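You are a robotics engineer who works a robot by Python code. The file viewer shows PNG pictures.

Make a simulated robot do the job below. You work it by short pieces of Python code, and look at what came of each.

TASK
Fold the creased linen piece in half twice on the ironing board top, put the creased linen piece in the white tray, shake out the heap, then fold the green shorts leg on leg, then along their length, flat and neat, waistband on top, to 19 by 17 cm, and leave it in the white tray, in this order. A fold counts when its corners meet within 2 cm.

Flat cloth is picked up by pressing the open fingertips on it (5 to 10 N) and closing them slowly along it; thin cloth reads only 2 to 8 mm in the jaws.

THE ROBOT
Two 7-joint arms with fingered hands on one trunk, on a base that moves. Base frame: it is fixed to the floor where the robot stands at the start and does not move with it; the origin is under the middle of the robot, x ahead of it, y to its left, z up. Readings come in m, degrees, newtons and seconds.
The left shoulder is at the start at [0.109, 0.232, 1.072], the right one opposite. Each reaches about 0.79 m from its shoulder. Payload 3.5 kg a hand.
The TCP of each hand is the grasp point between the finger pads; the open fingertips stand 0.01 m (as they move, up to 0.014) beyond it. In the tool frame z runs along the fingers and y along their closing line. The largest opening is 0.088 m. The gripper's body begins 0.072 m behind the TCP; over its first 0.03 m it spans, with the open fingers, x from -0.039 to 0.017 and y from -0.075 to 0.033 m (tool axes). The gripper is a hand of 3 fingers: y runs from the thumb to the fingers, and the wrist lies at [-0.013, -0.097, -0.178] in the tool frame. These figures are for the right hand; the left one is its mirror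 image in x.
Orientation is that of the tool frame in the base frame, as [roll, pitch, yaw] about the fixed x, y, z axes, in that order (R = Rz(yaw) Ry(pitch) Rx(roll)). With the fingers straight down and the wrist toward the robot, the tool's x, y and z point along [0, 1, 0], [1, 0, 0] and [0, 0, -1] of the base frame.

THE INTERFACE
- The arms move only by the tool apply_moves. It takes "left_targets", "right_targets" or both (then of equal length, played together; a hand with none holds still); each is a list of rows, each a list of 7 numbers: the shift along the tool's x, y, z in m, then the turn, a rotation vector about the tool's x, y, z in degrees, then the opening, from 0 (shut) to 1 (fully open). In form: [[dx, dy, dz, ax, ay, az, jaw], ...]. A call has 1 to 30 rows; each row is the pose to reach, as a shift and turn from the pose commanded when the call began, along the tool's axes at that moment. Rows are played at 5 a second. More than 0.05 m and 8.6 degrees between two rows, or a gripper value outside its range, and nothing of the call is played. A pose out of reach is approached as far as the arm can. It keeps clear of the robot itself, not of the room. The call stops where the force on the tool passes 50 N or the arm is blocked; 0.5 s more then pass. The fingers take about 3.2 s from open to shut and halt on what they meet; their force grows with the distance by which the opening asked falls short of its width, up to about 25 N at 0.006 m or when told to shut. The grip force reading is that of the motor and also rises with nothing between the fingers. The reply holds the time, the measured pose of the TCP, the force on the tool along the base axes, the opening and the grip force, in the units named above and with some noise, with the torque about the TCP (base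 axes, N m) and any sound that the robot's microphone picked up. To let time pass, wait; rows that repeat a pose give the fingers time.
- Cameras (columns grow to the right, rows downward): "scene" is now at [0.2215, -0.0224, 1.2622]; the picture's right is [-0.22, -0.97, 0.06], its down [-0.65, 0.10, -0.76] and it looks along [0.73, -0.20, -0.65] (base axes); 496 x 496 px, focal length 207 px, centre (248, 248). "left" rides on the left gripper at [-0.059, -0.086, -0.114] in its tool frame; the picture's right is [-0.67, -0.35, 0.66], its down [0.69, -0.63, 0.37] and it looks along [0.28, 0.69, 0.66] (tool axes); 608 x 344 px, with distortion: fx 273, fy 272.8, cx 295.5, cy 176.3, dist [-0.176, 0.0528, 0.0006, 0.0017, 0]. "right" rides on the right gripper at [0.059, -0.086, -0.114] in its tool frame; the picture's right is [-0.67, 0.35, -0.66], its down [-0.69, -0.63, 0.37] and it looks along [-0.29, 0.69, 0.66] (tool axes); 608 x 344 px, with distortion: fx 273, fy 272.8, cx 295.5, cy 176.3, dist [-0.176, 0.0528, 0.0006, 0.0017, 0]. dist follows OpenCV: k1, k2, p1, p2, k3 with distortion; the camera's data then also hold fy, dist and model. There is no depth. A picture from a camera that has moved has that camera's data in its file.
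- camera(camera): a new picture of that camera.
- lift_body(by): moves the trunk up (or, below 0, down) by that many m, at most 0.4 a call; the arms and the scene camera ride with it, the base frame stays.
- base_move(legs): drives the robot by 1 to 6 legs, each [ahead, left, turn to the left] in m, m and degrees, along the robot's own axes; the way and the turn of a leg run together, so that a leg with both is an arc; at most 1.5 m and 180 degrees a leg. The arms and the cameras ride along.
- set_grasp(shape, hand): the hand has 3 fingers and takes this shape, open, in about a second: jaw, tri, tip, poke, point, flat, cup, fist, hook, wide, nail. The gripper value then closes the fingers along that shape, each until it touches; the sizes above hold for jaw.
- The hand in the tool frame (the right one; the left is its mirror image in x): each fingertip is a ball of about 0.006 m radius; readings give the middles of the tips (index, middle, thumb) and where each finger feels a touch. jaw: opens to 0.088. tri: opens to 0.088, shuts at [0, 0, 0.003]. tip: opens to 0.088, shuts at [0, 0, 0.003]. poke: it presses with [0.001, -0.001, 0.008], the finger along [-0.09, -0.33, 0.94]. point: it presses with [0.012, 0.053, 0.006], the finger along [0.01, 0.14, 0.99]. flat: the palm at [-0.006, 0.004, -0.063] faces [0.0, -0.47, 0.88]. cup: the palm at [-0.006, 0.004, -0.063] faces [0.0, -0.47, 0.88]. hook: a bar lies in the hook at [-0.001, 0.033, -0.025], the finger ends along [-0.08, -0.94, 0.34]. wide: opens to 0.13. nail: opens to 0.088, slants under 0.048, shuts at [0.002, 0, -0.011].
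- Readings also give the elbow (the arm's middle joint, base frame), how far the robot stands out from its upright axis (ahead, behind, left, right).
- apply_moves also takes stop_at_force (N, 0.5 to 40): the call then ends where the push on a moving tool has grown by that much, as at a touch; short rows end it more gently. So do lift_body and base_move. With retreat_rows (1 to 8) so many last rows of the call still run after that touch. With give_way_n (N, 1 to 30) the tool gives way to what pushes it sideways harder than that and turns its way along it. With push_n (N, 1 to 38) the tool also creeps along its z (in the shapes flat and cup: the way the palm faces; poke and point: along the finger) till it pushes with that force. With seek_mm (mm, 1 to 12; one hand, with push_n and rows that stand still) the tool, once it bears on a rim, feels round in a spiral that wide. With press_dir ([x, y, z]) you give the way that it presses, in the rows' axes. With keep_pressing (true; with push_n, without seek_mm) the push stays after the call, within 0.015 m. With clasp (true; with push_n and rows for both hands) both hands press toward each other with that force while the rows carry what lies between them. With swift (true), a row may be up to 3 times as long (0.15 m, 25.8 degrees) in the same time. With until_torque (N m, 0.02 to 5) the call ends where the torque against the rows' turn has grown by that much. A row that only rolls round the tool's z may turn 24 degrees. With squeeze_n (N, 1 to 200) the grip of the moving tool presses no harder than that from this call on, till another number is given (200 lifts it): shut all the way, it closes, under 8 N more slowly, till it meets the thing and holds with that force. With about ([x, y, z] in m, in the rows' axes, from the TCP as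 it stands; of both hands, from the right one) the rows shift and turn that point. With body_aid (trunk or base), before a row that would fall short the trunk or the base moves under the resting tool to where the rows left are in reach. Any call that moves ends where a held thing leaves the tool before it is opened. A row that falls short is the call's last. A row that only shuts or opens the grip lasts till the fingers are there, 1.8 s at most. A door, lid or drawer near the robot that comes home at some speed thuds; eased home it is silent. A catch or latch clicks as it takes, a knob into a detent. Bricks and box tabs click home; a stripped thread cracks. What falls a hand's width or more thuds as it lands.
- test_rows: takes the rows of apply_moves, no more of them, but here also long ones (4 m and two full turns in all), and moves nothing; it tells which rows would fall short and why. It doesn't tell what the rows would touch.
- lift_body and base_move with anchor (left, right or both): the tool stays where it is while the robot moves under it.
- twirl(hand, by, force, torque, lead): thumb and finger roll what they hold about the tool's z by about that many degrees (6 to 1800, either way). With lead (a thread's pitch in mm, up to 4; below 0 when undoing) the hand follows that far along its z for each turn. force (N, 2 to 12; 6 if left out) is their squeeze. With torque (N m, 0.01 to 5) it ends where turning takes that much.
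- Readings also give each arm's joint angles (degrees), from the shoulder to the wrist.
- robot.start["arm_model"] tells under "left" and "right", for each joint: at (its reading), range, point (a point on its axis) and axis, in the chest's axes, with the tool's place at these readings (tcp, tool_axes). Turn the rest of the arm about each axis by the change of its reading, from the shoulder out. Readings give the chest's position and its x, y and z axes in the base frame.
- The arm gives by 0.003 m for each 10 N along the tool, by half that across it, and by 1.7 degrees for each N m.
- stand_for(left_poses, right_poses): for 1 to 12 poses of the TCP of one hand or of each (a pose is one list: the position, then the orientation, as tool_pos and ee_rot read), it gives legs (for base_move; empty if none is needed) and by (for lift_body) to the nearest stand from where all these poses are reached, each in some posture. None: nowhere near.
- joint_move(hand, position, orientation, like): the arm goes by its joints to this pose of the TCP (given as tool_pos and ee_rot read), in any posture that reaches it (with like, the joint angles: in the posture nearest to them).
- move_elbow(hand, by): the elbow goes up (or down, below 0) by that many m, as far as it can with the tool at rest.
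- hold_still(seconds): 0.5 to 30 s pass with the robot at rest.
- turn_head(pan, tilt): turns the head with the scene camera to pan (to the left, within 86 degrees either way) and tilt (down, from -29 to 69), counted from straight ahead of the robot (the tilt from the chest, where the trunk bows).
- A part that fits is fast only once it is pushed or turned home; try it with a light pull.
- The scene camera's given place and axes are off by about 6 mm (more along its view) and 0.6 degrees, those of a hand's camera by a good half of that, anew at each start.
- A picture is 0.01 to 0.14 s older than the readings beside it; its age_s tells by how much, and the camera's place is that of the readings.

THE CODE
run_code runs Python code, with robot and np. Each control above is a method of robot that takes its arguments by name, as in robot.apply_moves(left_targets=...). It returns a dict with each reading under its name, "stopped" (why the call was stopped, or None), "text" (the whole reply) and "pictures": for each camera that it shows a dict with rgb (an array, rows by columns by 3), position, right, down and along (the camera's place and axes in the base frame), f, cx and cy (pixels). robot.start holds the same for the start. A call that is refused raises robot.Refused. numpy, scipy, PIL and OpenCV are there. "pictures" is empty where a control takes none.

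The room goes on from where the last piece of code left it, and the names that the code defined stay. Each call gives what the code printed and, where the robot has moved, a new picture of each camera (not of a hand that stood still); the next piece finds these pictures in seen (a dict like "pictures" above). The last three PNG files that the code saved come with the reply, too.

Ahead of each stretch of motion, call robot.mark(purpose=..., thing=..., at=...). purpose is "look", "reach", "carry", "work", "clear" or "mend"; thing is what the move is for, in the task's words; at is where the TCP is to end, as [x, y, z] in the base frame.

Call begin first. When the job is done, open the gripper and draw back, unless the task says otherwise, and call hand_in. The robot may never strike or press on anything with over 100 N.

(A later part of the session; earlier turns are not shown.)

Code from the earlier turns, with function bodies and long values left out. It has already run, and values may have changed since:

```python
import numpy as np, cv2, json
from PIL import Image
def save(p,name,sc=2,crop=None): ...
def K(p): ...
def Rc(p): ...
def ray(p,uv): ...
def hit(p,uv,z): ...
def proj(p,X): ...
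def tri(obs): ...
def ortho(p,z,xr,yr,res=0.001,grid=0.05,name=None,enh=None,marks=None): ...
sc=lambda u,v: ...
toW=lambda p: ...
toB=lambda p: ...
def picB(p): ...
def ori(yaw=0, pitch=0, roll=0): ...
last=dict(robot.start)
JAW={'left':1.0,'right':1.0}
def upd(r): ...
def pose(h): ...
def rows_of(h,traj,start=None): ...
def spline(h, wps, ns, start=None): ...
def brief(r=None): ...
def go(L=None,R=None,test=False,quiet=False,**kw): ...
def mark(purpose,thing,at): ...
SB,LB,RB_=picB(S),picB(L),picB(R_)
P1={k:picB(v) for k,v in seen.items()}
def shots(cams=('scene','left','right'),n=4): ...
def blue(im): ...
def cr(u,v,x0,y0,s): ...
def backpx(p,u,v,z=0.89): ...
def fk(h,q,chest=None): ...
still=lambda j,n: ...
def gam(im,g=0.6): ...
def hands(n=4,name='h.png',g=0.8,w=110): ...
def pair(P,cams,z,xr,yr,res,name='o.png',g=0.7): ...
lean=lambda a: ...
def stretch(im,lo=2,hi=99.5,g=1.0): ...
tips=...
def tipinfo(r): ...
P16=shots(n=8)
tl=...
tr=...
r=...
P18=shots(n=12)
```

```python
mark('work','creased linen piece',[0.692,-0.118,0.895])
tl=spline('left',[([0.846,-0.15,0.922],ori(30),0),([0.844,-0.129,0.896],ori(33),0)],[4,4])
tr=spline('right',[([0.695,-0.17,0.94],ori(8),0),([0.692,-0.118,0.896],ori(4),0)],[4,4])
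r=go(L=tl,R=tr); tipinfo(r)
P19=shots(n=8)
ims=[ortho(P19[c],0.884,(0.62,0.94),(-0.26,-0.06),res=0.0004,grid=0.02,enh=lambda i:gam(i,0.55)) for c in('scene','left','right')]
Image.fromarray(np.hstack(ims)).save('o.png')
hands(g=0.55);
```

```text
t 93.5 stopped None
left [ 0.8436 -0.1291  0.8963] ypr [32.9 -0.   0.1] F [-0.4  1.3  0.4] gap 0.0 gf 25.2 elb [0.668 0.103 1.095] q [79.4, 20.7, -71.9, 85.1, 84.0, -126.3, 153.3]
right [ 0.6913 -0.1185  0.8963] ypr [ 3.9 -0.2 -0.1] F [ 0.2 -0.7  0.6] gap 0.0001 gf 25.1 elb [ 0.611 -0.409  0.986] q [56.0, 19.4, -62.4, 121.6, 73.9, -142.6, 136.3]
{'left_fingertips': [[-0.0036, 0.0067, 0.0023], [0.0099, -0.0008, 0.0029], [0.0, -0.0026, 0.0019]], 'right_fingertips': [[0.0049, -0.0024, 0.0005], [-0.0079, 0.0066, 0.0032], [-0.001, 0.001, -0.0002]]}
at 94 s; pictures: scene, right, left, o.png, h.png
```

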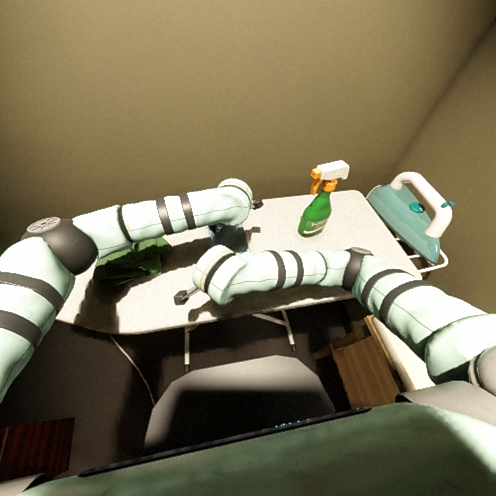

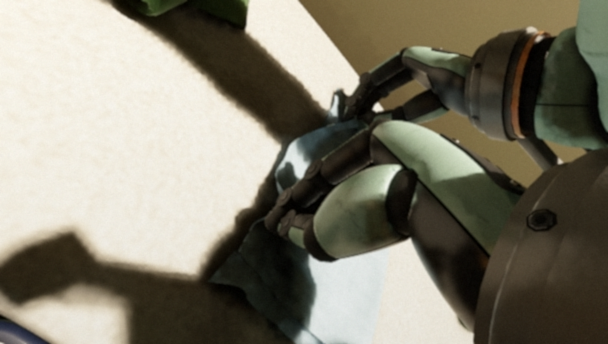

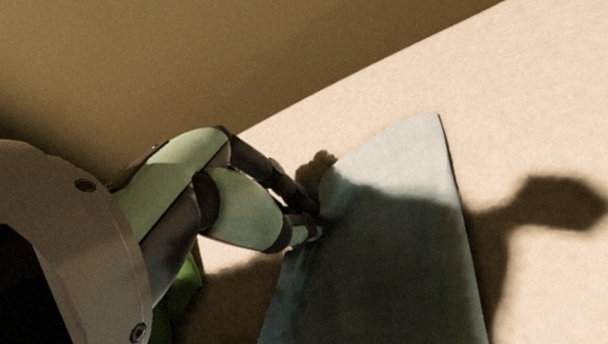

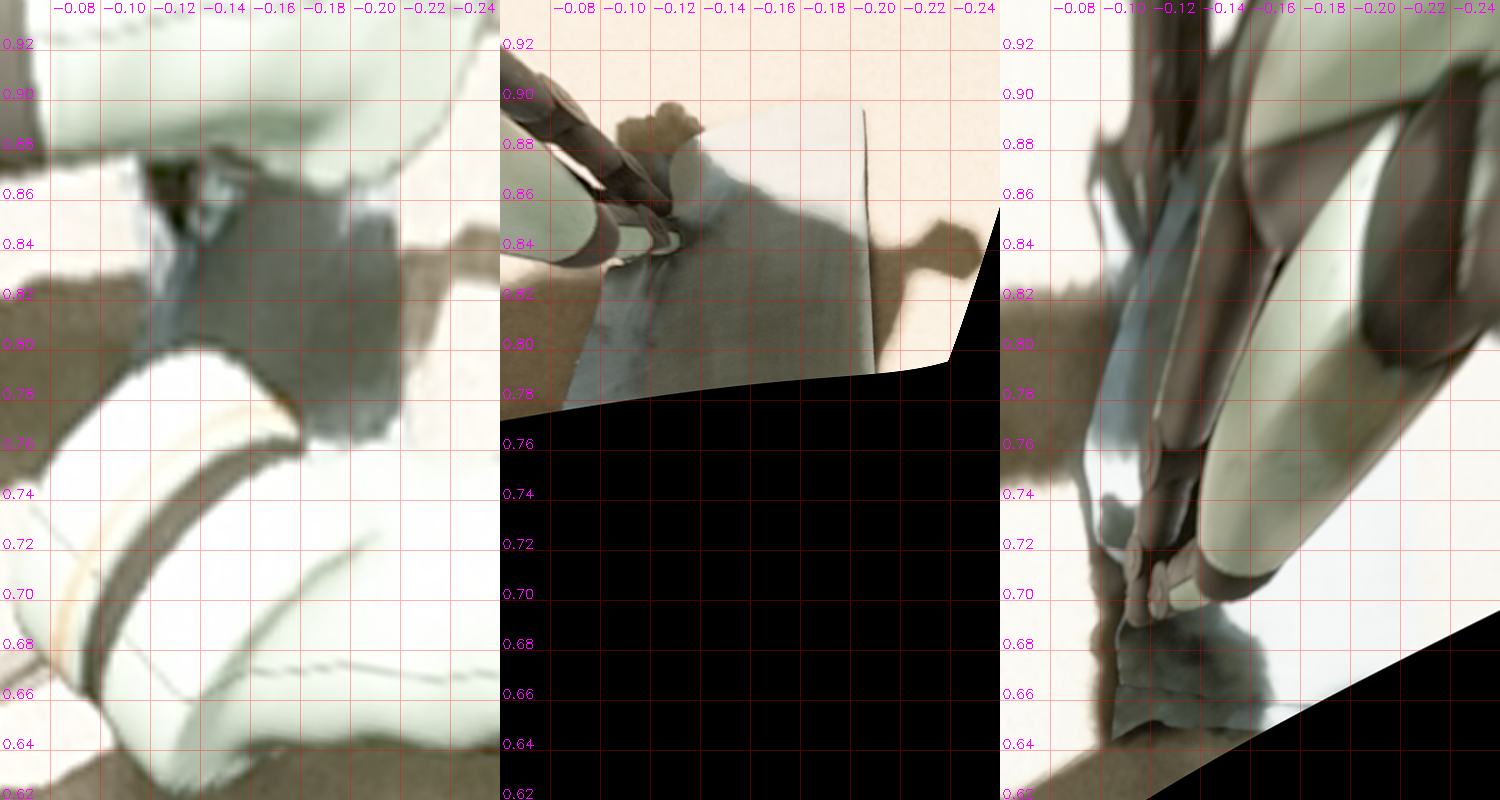

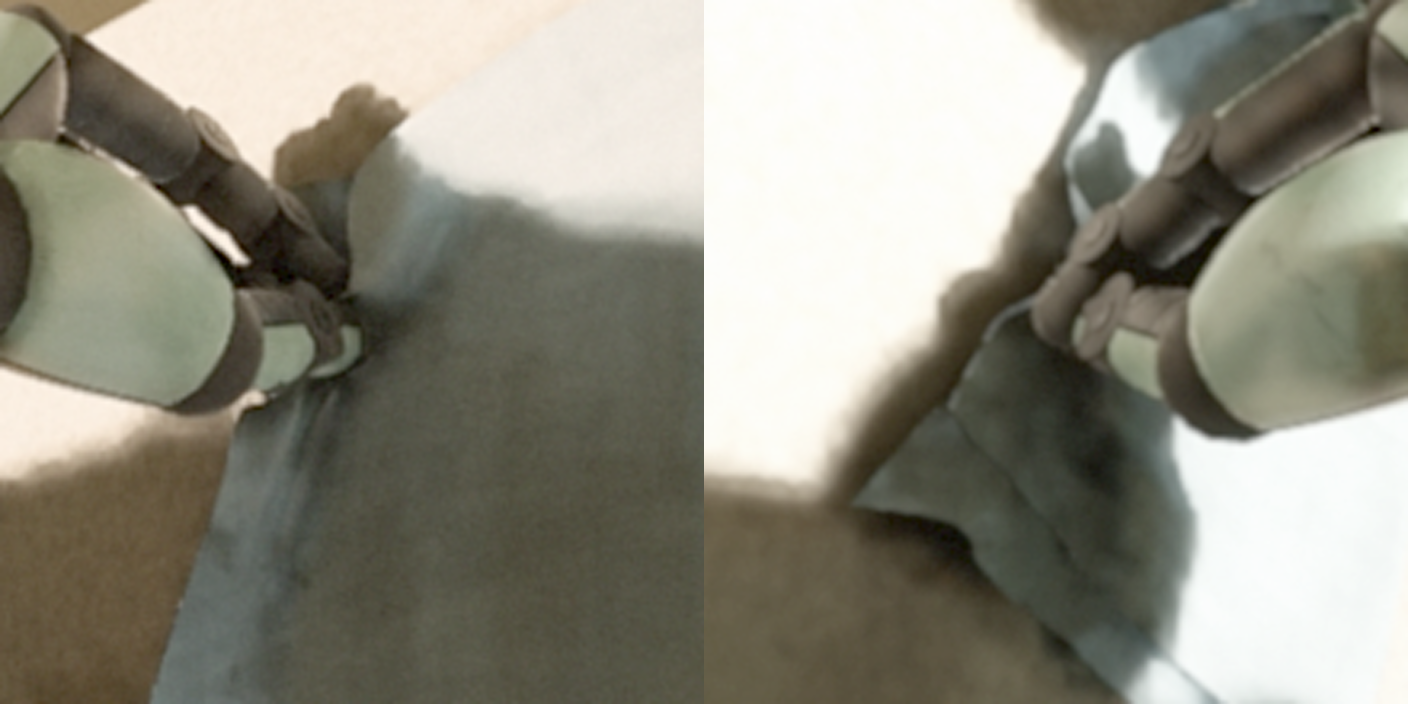

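```python
mark('work','creased linen piece',[0.68,-0.119,0.891])
pl,Rl=pose('left'); pr,Rr=pose('right')
r=go(L=spline('left',[([pl[0],pl[1],0.8905],ori(33,0),0)],[1]),R=spline('right',[([pr[0],pr[1],0.8905],ori(4,0.8),0)],[1]),quiet=True)
n=9
lt=[[0,0,0,0,0,0,0]]*2+[[0,0.017*(i+1)/n,0,0,0,0,0.04+0.38*(i+1)/n] for i in range(n)]
rt=[[0,0,0,0,0,0,0]]*2+[[0,-0.012*(i+1)/n,0,0,0,0,0.04+0.24*(i+1)/n] for i in range(n)]
r=upd(robot.apply_moves(left_targets=lt,right_targets=rt,push_n=3)); brief(r); JAW.update(left=0.42,right=0.28); tipinfo(r)
mark('clear','creased linen piece',[0.66,-0.14,0.96])
pl,Rl=pose('left'); pr,Rr=pose('right')
tl=spline('left',[(pl+[0,0,0.02],Rl,0.42),([0.865,-0.12,0.955],ori(10),0.5)],[2,4])
tr=spline('right',[(pr+[0,0,0.02],Rr,0.28),([0.65,-0.17,0.955],ori(10),0.5)],[2,4])
r=go(L=tl,R=tr)
P20=shots(n=8)
ims=[ortho(P20[c],0.884,(0.62,0.94),(-0.26,-0.06),res=0.0004,grid=0.02,enh=lambda i:gam(i,0.7)) for c in('scene','left','right')]
Image.fromarray(np.hstack(ims)).save('o.png')
```

```text
t 96.8 stopped None
left [ 0.8576 -0.1194  0.8905] ypr [32.9 -0.   0.1] F [-1.2  0.1 -0.4] gap 0.0362 gf 0.0 elb [0.667 0.107 1.092] q [78.6, 21.3, -71.4, 82.5, 80.8, -122.6, 148.7]
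right [ 0.6799 -0.1191  0.8902] ypr [4.  0.9 0.3] F [1.6 1.8 4.7] gap 0.0253 gf 0.0 elb [ 0.605 -0.412  0.978] q [54.1, 19.3, -64.1, 123.6, 71.5, -143.6, 137.9]
{'left_fingertips': [[-0.0045, 0.0238, 0.0039], [0.009, 0.0243, 0.0033], [0.0003, -0.0261, 0.0021]], 'right_fingertips': [[0.0053, 0.0185, 0.0041], [-0.009, 0.0183, 0.0039], [0.0, -0.0214, 0.0035]]}
t 98.6 stopped None
left [ 0.8644 -0.1208  0.9548] ypr [10.4  0.3  0. ] F [-0.7  0.5 -1.1] gap 0.0433 gf 0.2 elb [0.67  0.146 1.118] q [80.4, 29.5, -65.2, 92.7, 77.5, -112.2, 121.7]
right [ 0.6496 -0.1703  0.9535] ypr [ 9.9  0.1 -0.2] F [-0.1  0.9  1. ] gap 0.0418 gf 0.0 elb [ 0.648 -0.463  1.073] q [69.7, 34.5, -66.3, 140.6, 93.4, -142.7, 149.7]
at 99 s; pictures: scene, right, left, o.png
```

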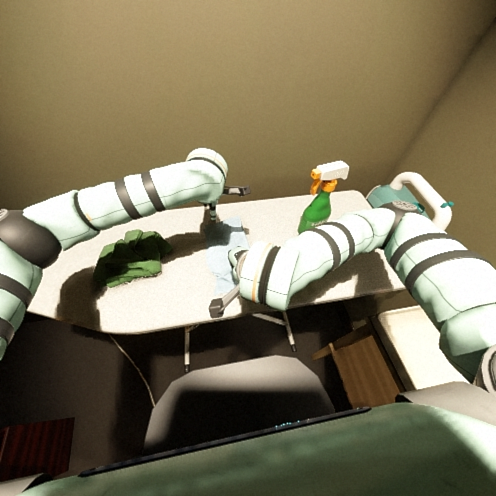

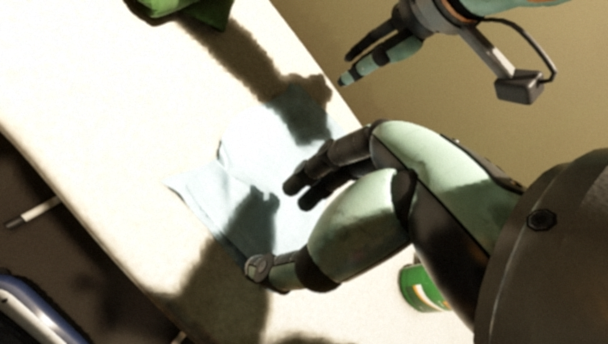

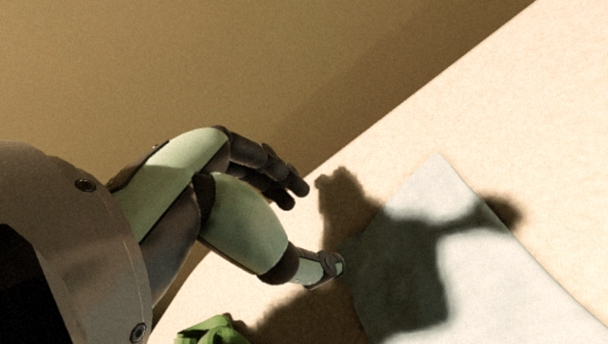

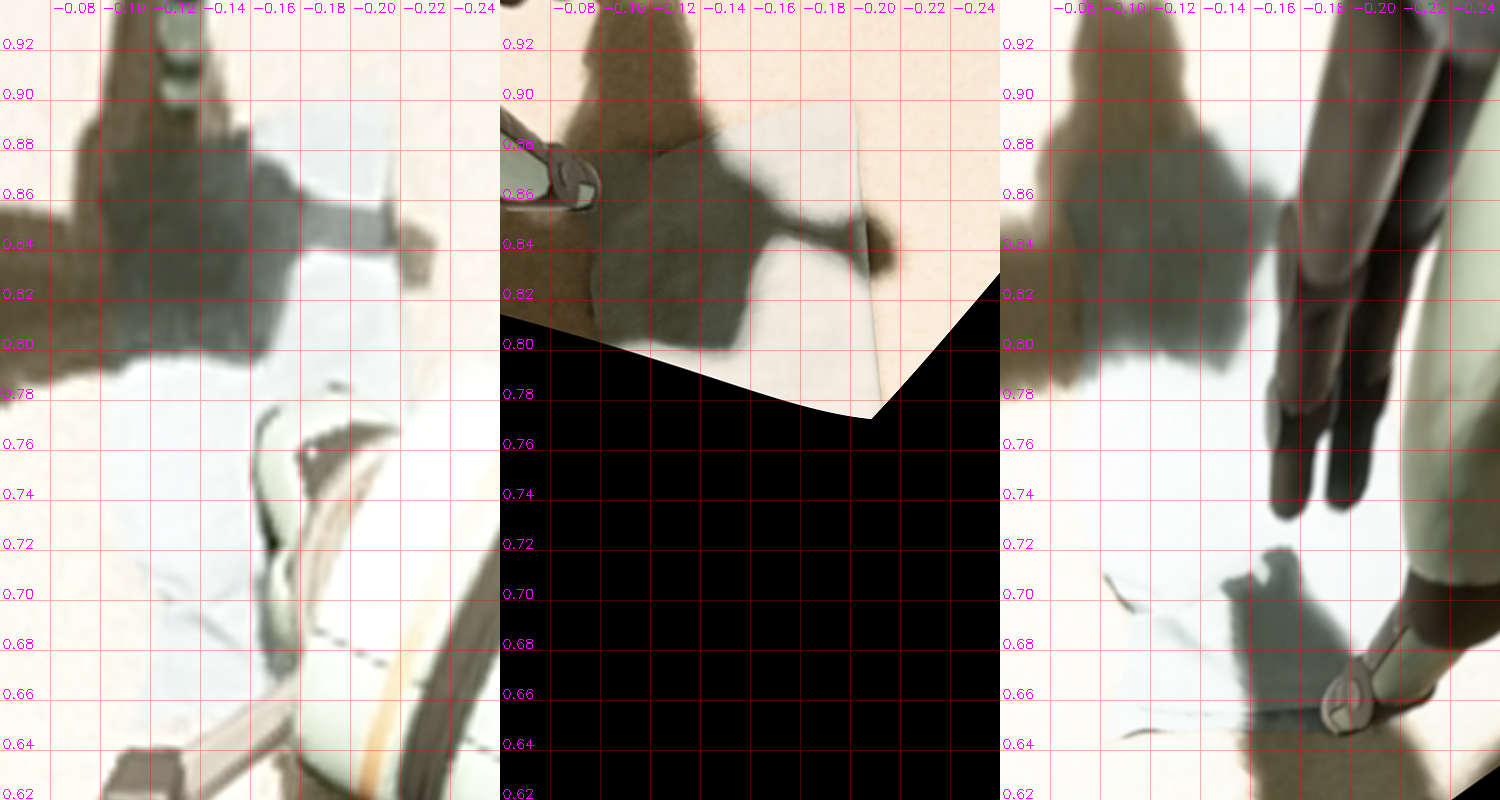

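```python
P20=shots(n=16)
def clahe(im,c=4.0,t=4):
    lab=cv2.cvtColor(np.ascontiguousarray(im),cv2.COLOR_RGB2LAB); lab[...,0]=cv2.createCLAHE(c,(t,t)).apply(lab[...,0]); return cv2.cvtColor(lab,cv2.COLOR_LAB2RGB)
def hp(im,s=6,k=6):
    f=np.log(im.astype(np.float32)+8); g=f.mean(2); b=cv2.bilateralFilter(g,-1,0.15,s)
    d=(g-b)*k*255+128; ch=(f[...,2]-f[...,0]); ch=cv2.GaussianBlur(ch,(0,0),0.6); ch=np.clip((ch-np.median(ch))*500,-50,50)
    return np.clip(np.dstack([d-ch,d,d+ch])*(0.55+0.45*(im.mean(2,keepdims=True)/255)),0,255).astype(np.uint8)
a=ortho(P20['left'],0.884,(0.78,0.92),(-0.22,-0.07),res=0.00022,grid=0.02,enh=hp)
b=ortho(P20['right'],0.884,(0.63,0.77),(-0.22,-0.07),res=0.00022,grid=0.02,enh=hp)
c=ortho(P20['right'],0.884,(0.78,0.92),(-0.22,-0.07),res=0.00022,grid=0.02,enh=hp)
d=ortho(P20['scene'],0.884,(0.63,0.77),(-0.22,-0.07),res=0.00022,grid=0.02,enh=hp)
n=min(len(a),len(b)); Image.fromarray(np.vstack([np.hstack([a[:n],c[:n]]),np.hstack([b[:n],d[:n]])])).save('o.png')
```

```text
at 99 s; pictures: o.png
```

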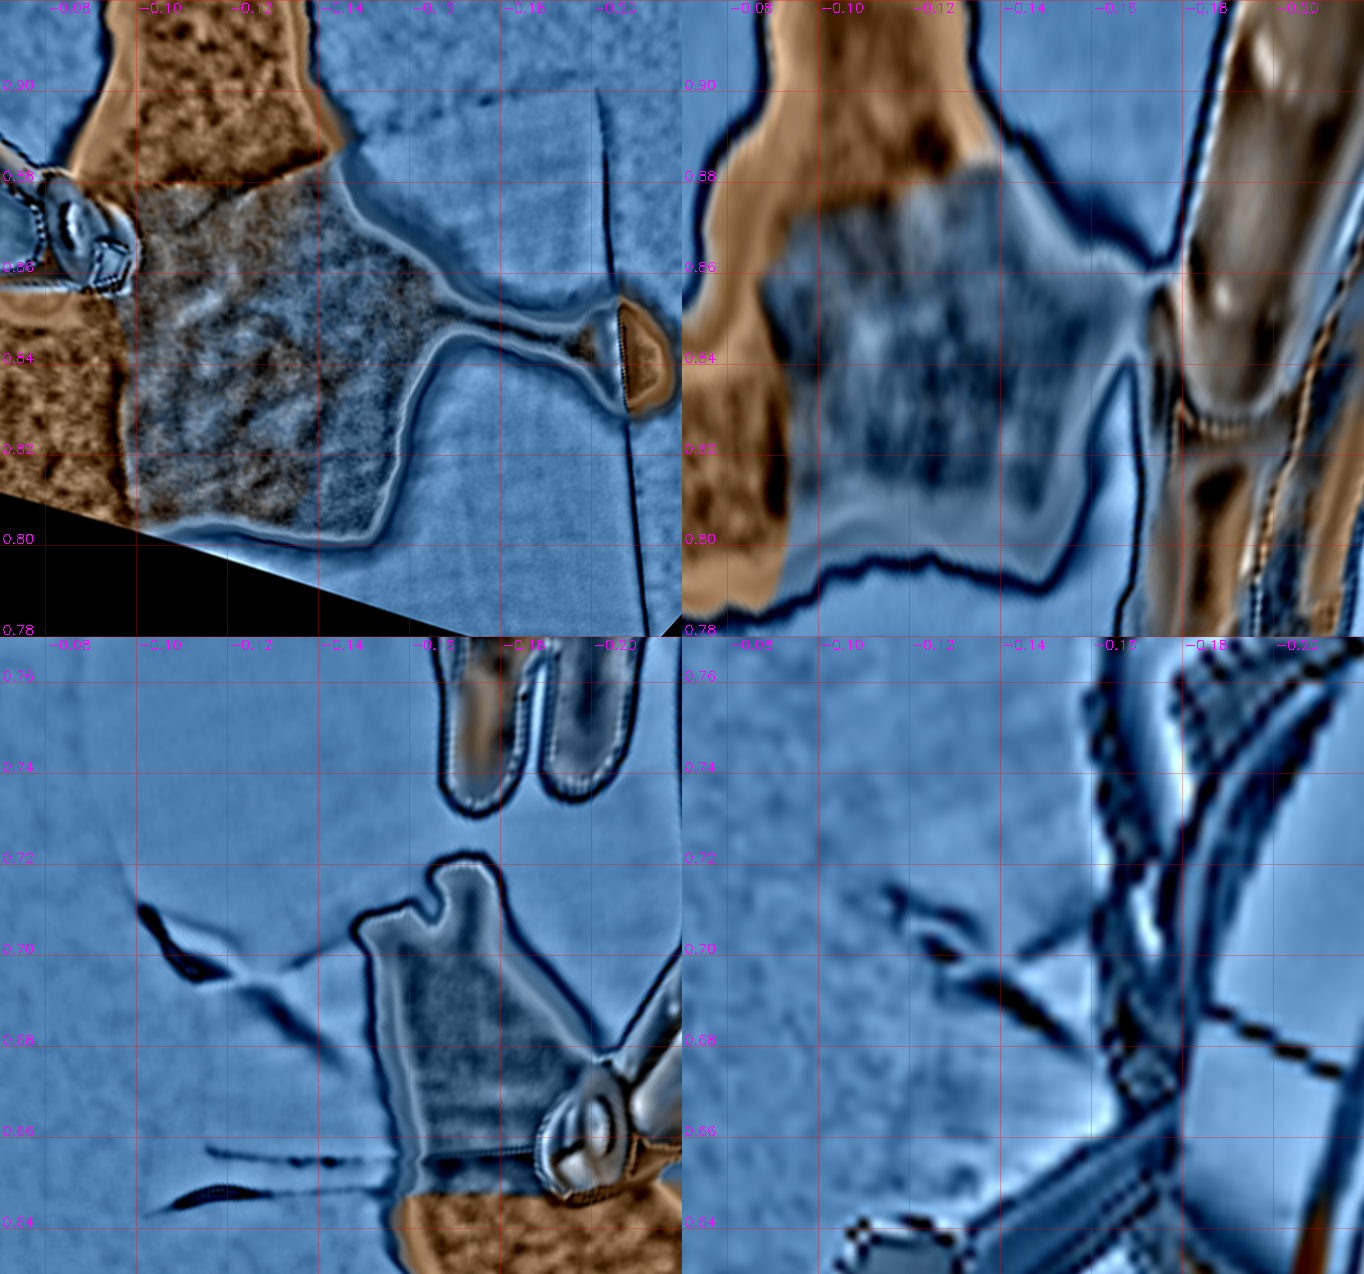

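```python
def avg(c,n):
    ps=[robot.camera(camera=c)['pictures'][c] for i in range(n)]
    q=picB(ps[-1]); q['f32']=np.mean([p['rgb'] for p in ps],0).astype(np.float32); q['rgb']=q['f32'].round().astype(np.uint8); return q
A=avg('left',60); B=avg('right',40)
def win(q,lo,hi):
    p=dict(q); p['rgb']=(255*np.clip((q['f32']-lo)/(hi-lo),0,1)).astype(np.uint8); return p
a=ortho(win(A,20,75),0.884,(0.80,0.91),(-0.17,-0.07),res=0.00016,grid=0.01)
c=ortho(win(B,25,110),0.884,(0.80,0.91),(-0.17,-0.07),res=0.00016,grid=0.01)
Image.fromarray(np.hstack([a,c])).save('o.png'); print(last['t'])
```

```text
98.6
at 99 s; pictures: o.png
```

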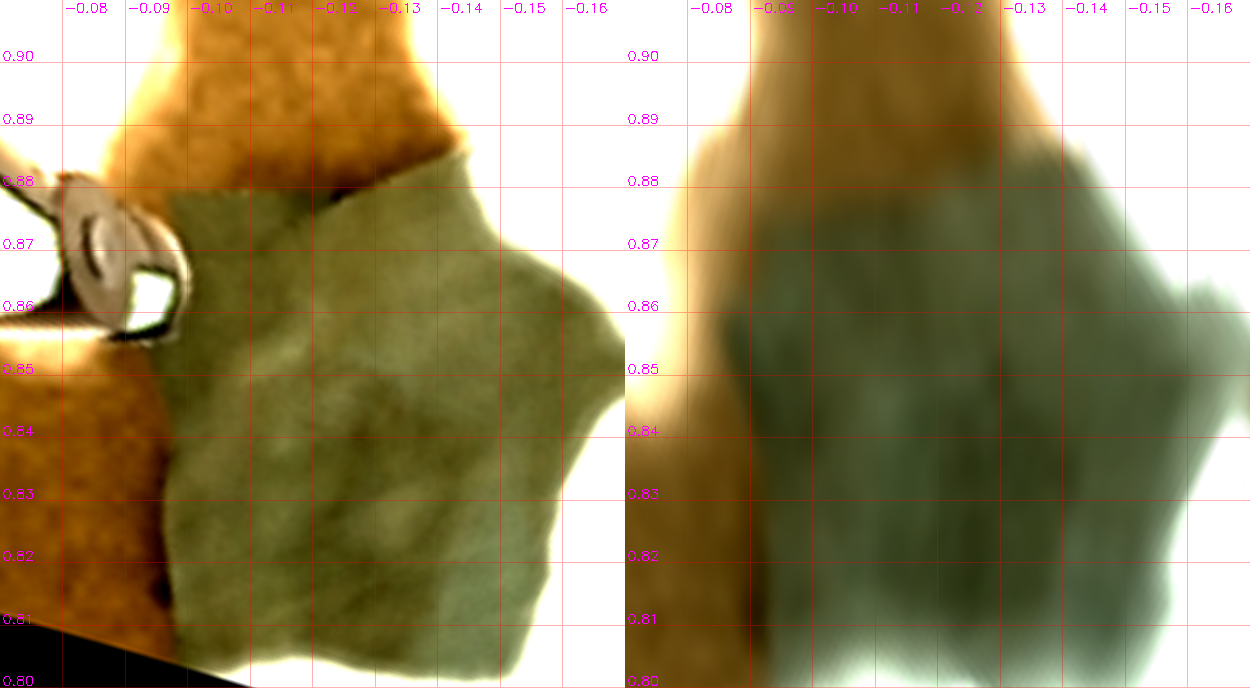

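```python
mark('work','creased linen piece',[0.68,-0.106,0.895])
RL=ori(8,-8); RR=ori(20,8)
cl=np.array([0.851,-0.106,0.8905])-RL@np.array([0.002,0.0285,0.003]); cr_=np.array([0.668,-0.128,0.8905])-RR@np.array([0,-0.0285,0.003])
print(cl,cr_)
tl=spline('left',[(cl+[0.003,0,0.018],RL,0.5),(cl,RL,0.5)],[4,2]); tr=spline('right',[(cr_+[-0.004,-0.004,0.018],RR,0.5),(cr_,RR,0.5)],[4,2])
r=go(L=tl,R=tr,test=True)
if 'every row' in r['text']:
    r=go(L=tl,R=tr)
    n=8
    dl=RL.T@np.array([0.022,-0.002,0]); dr=RR.T@np.array([-0.017,0.015,0])
    lt=still(0.5,5)+[[*(dl*(i+1)/n),0,0,0,0.5] for i in range(n)]; rt=still(0.5,5)+[[*(dr*(i+1)/n),0,0,0,0.5] for i in range(n)]
    r=upd(robot.apply_moves(left_targets=lt,right_targets=rt,push_n=4)); brief(r); tipinfo(r)
    A=avg('left',20); B=avg('right',20)
    a=ortho(A,0.883,(0.78,0.92),(-0.21,-0.07),res=0.00022,grid=0.01,enh=lambda i:gam(i,0.55),marks=tips('left'))
    b=ortho(B,0.883,(0.62,0.76),(-0.21,-0.07),res=0.00022,grid=0.01,enh=lambda i:gam(i,0.55),marks=tips('right'))
    n=min(len(a),len(b)); Image.fromarray(np.hstack([a[:n],b[:n]])).save('o.png')
```

```text
[ 0.82374382 -0.11185026  0.89743724] [ 0.69412827 -0.11849009  0.89743724]
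every row is in reach
left fingertips at the last pose, as now bent (base frame): [[0.855, 0.09, 0.891], [0.85, 0.103, 0.891], [0.802, 0.074, 0.9]]
right fingertips at the last pose, as now bent (base frame): [[0.723, 0.067, 0.898], [0.731, 0.055, 0.898], [0.68, 0.032, 0.891]]
t 100.2 stopped None
left [ 0.8244 -0.111   0.897 ] ypr [ 8.  -8.1 -0. ] F [0.7 0.9 0.1] gap 0.0433 gf 0.0 elb [0.658 0.164 1.087] q [73.8, 31.1, -66.5, 96.4, 78.9, -108.9, 119.5]
right [ 0.6943 -0.1177  0.8977] ypr [20.  8.  0.] F [-0.3 -0.5  0.6] gap 0.0428 gf 0.0 elb [ 0.62  -0.451  1.011] q [58.8, 28.7, -69.2, 127.6, 54.0, -115.7, 114.0]
t 103.3 stopped None
left [ 0.8441 -0.1134  0.8939] ypr [ 7.9 -7.9  0.1] F [-4.1  2.1  6.3] gap 0.0428 gf 0.1 elb [0.659 0.155 1.085] q [74.1, 29.3, -65.8, 90.7, 76.9, -105.5, 114.6]
right [ 0.6787 -0.1035  0.8938] ypr [20.2  8.  -0.1] F [ 3.1 -2.6  2.9] gap 0.043 gf 0.0 elb [ 0.616 -0.433  0.999] q [57.7, 24.8, -70.3, 127.1, 53.7, -119.8, 116.4]
{'left_fingertips': [[-0.0053, 0.0271, 0.0038], [0.0086, 0.0278, 0.0031], [0.0001, -0.0285, 0.0018]], 'right_fingertips': [[0.0047, 0.0287, 0.0042], [-0.0089, 0.0282, 0.0034], [-0.0004, -0.0279, 0.0022]]}
at 103 s; pictures: scene, right, left, o.png
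```

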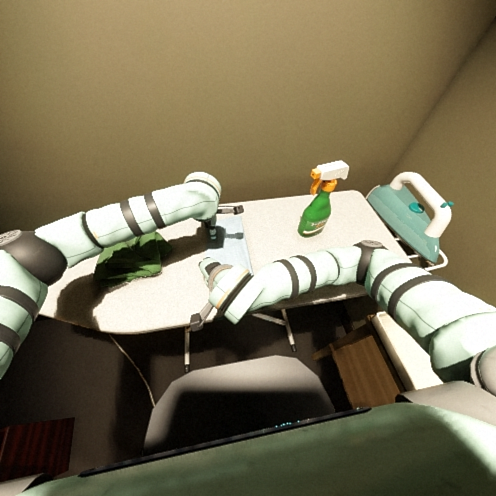

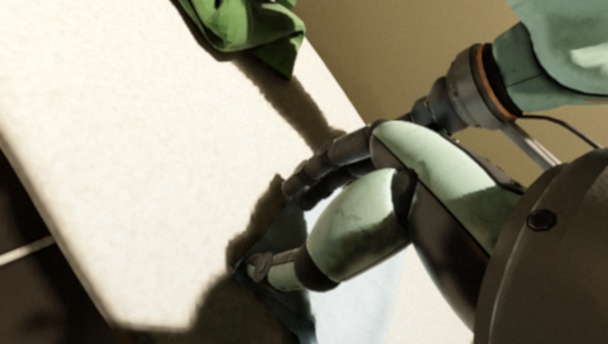

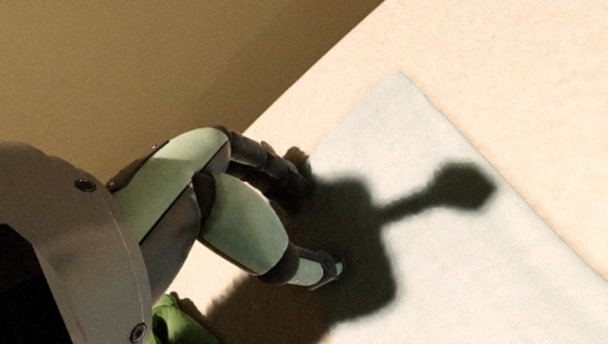

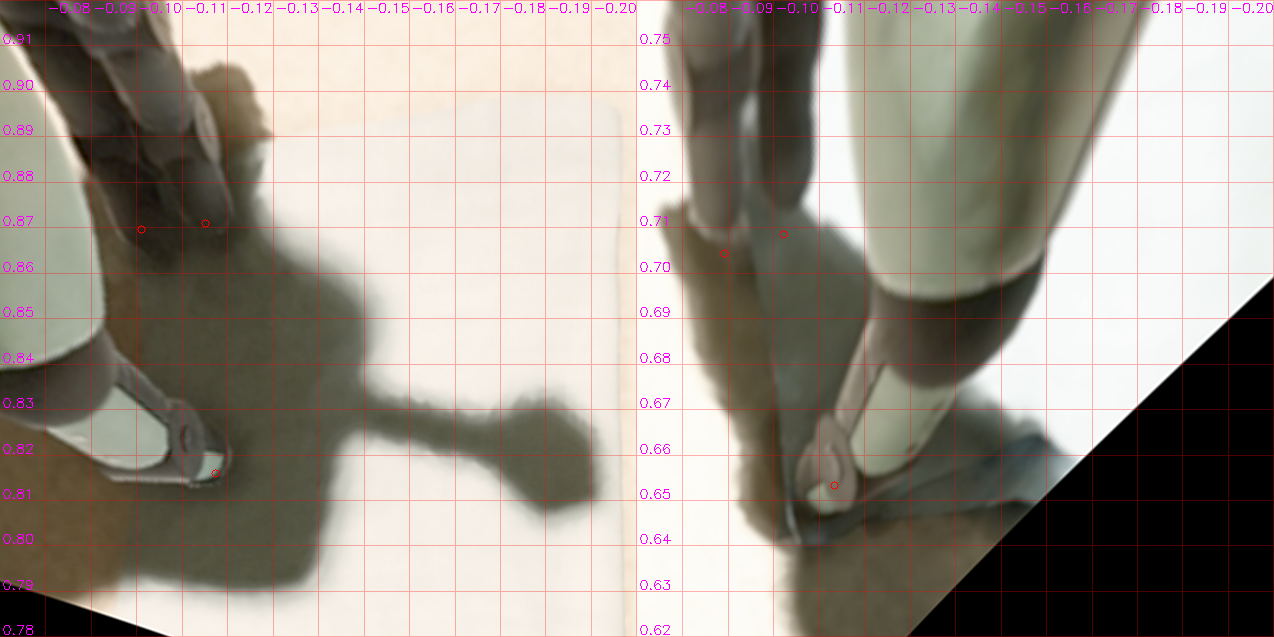

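```python
mark('reach','creased linen piece',[0.862,-0.152,0.93])
pl,Rl=pose('left'); pr,Rr=pose('right')
tl=spline('left',[(pl+[0,0,0.02],Rl,0.5),([0.858,-0.14,0.935],ori(2,-1),0.62),([0.862,-0.152,0.93],ori(0,0.6),0.65)],[2,5,3])
tr=spline('right',[(pr+[0,0,0.022],Rr,0.5),([0.67,-0.24,0.955],ori(32,4),0.55),([0.665,-0.35,0.96],ori(40,0),0.6)],[2,5,3])
r=go(L=tl,R=tr,test=True)
if 'every row' in r['text']:
    r=go(L=tl,R=tr)
    P21={c:avg(c,16) for c in('scene','left','right')}
    ims=[ortho(P21[c],0.883,(0.62,0.94),(-0.26,-0.06),res=0.0004,grid=0.02,enh=lambda i:gam(i,0.8)) for c in('scene','left','right')]
    Image.fromarray(np.hstack(ims)).save('o.png')
    ims=[ortho(P21[c],0.883,(0.62,0.94),(-0.26,-0.06),res=0.0004,grid=0.02,enh=blue) for c in('scene','left','right')]
    Image.fromarray(np.hstack(ims)).save('o2.png')
```

```text
right hand would fall short: row 7, 8, 9, 10 (row 7: the arm would meet the robot's body; short by 0.012 m and 1.0 degrees; another posture of the arm reaches the last pose; with body_aid the robot looks for a place from which the rows are in reach)
left fingertips at the last pose, as now bent (base frame): [[0.906, 0.056, 0.925], [0.9, 0.069, 0.925], [0.848, 0.048, 0.926]]
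right fingertips at the last pose, as now bent (base frame): [[0.74, -0.16, 0.953], [0.751, -0.168, 0.953], [0.71, -0.207, 0.954]]
at 103 s; pictures: scene
```

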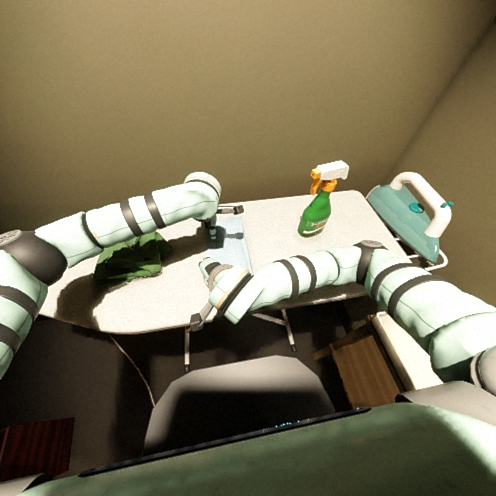

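```python
tr=spline('right',[(pr+[0,0,0.022],Rr,0.5),([0.678,-0.23,0.935],ori(50,2),0.55),([0.675,-0.345,0.94],ori(72,0),0.6)],[2,5,4])
tl=spline('left',[(pl+[0,0,0.02],Rl,0.5),([0.858,-0.14,0.935],ori(2,-1),0.62),([0.862,-0.152,0.93],ori(0,0.6),0.65)],[2,5,4])
r=go(L=tl,R=tr,test=True)
if 'every row' in r['text']:
    r=go(L=tl,R=tr)
    P21={c:avg(c,16) for c in('scene','left','right')}
    ims=[ortho(P21[c],0.883,(0.62,0.94),(-0.26,-0.06),res=0.0004,grid=0.02,enh=lambda i:gam(i,0.8)) for c in('scene','left','right')]
    Image.fromarray(np.hstack(ims)).save('o.png')
    ims=[ortho(P21[c],0.883,(0.62,0.94),(-0.26,-0.06),res=0.0004,grid=0.02,enh=blue) for c in('scene','left','right')]
    Image.fromarray(np.hstack(ims)).save('o2.png')
```

```text
every row is in reach
left fingertips at the last pose, as now bent (base frame): [[0.906, 0.056, 0.925], [0.9, 0.069, 0.925], [0.848, 0.048, 0.926]]
right fingertips at the last pose, as now bent (base frame): [[0.733, -0.15, 0.933], [0.747, -0.151, 0.933], [0.734, -0.206, 0.934]]
t 106.8 stopped None
left [ 0.8637 -0.1524  0.9278] ypr [ 0.2  0.3 -0.2] F [ 0.3  0.  -0.9] gap 0.0565 gf 0.0 elb [0.666 0.133 1.097] q [77.6, 26.0, -65.5, 89.6, 69.5, -101.7, 108.6]
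right [ 0.6739 -0.3455  0.9377] ypr [71.8  0.1  0. ] F [-1.5  0.3 -0.9] gap 0.0529 gf 0.0 elb [ 0.475 -0.661  1.167] q [45.6, 86.8, -48.1, 131.8, 109.1, -52.9, -6.7]
at 107 s; pictures: scene, right, left, o.png, o2.png
```

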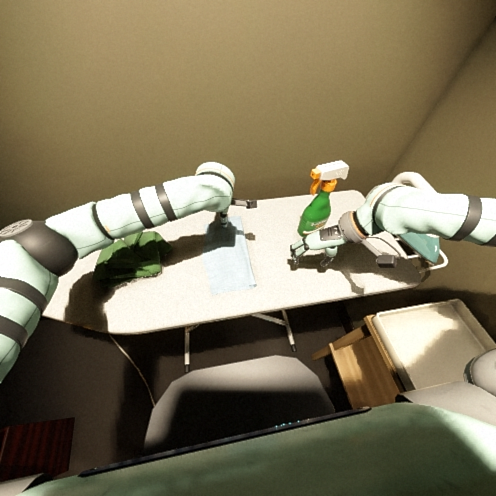

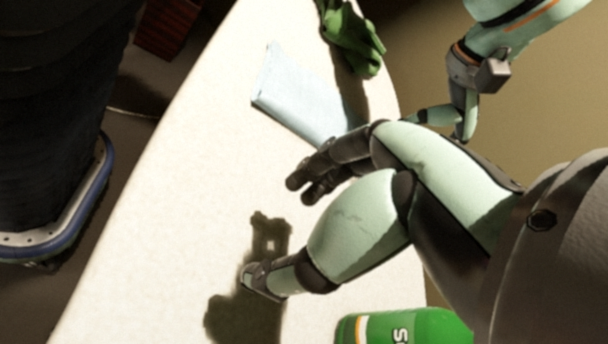

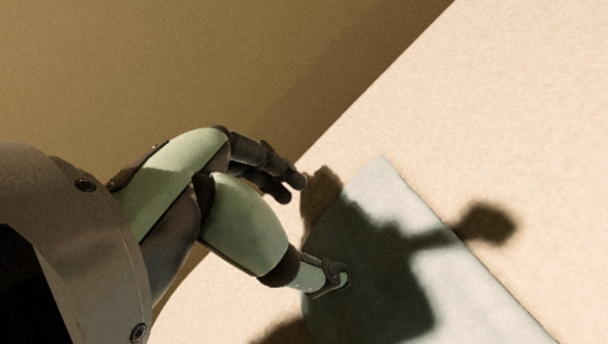

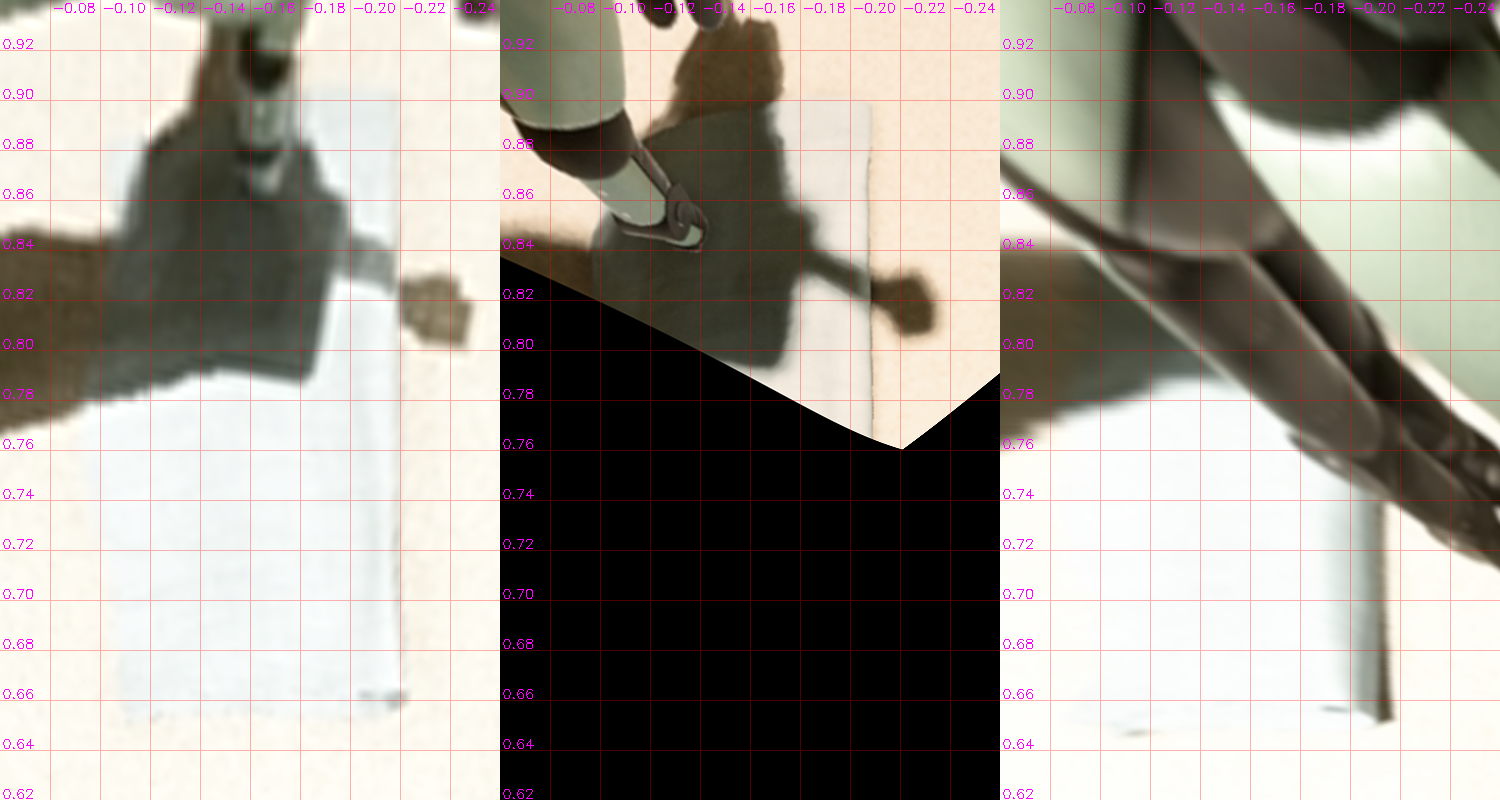

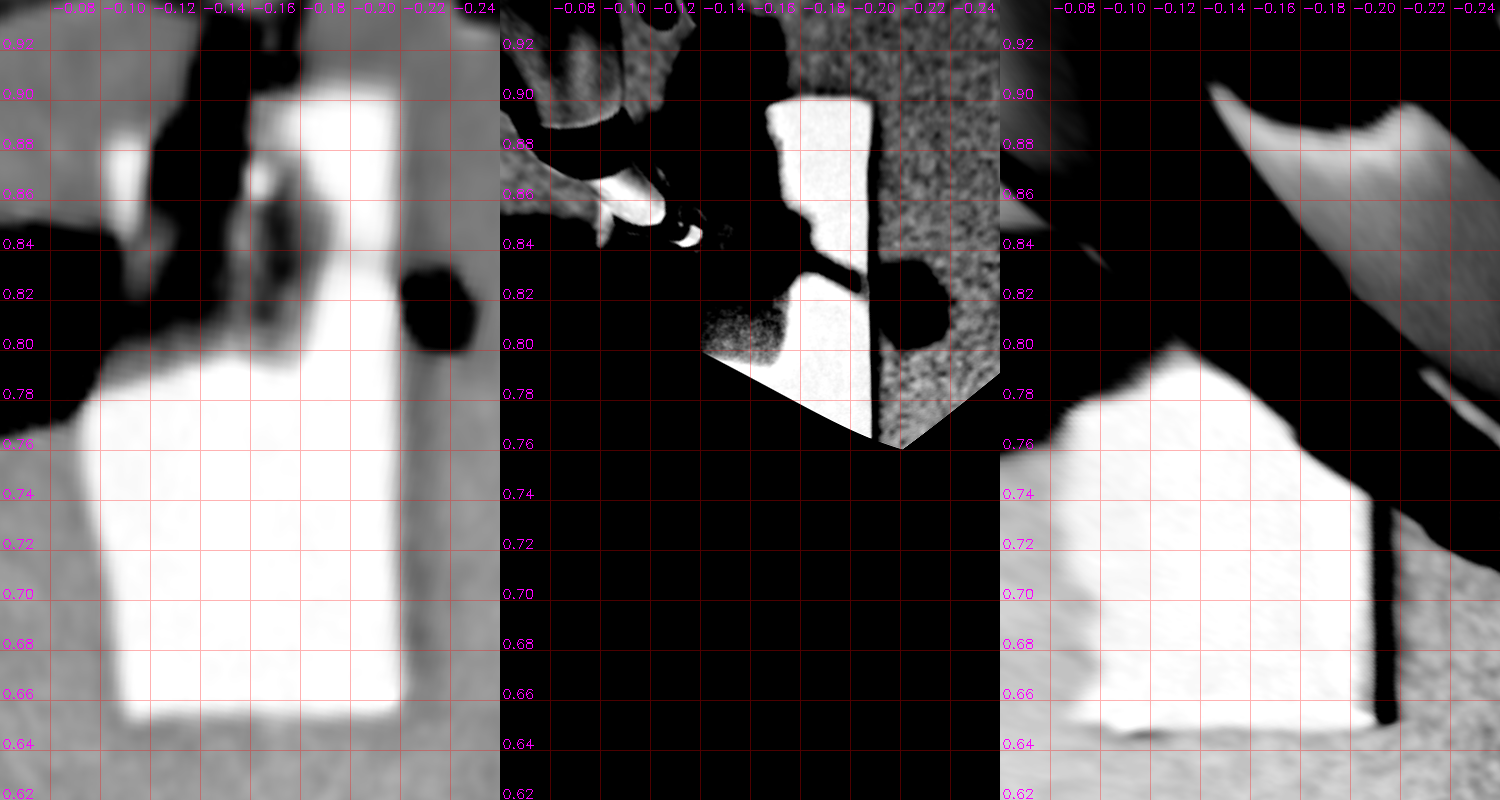

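```python
A=avg('left',40); B=avg('right',30); C=avg('scene',30)
save(win(B,170,255),'b.png',9,(240,25,340,125))
save(win(C,170,255),'c.png',12,(195,205,275,300))
a=ortho(win(A,15,90),0.882,(0.81,0.92),(-0.22,-0.07),res=0.00016,grid=0.01,name='o.png')
```

```text
at 107 s; pictures: b.png, c.png, o.png
```

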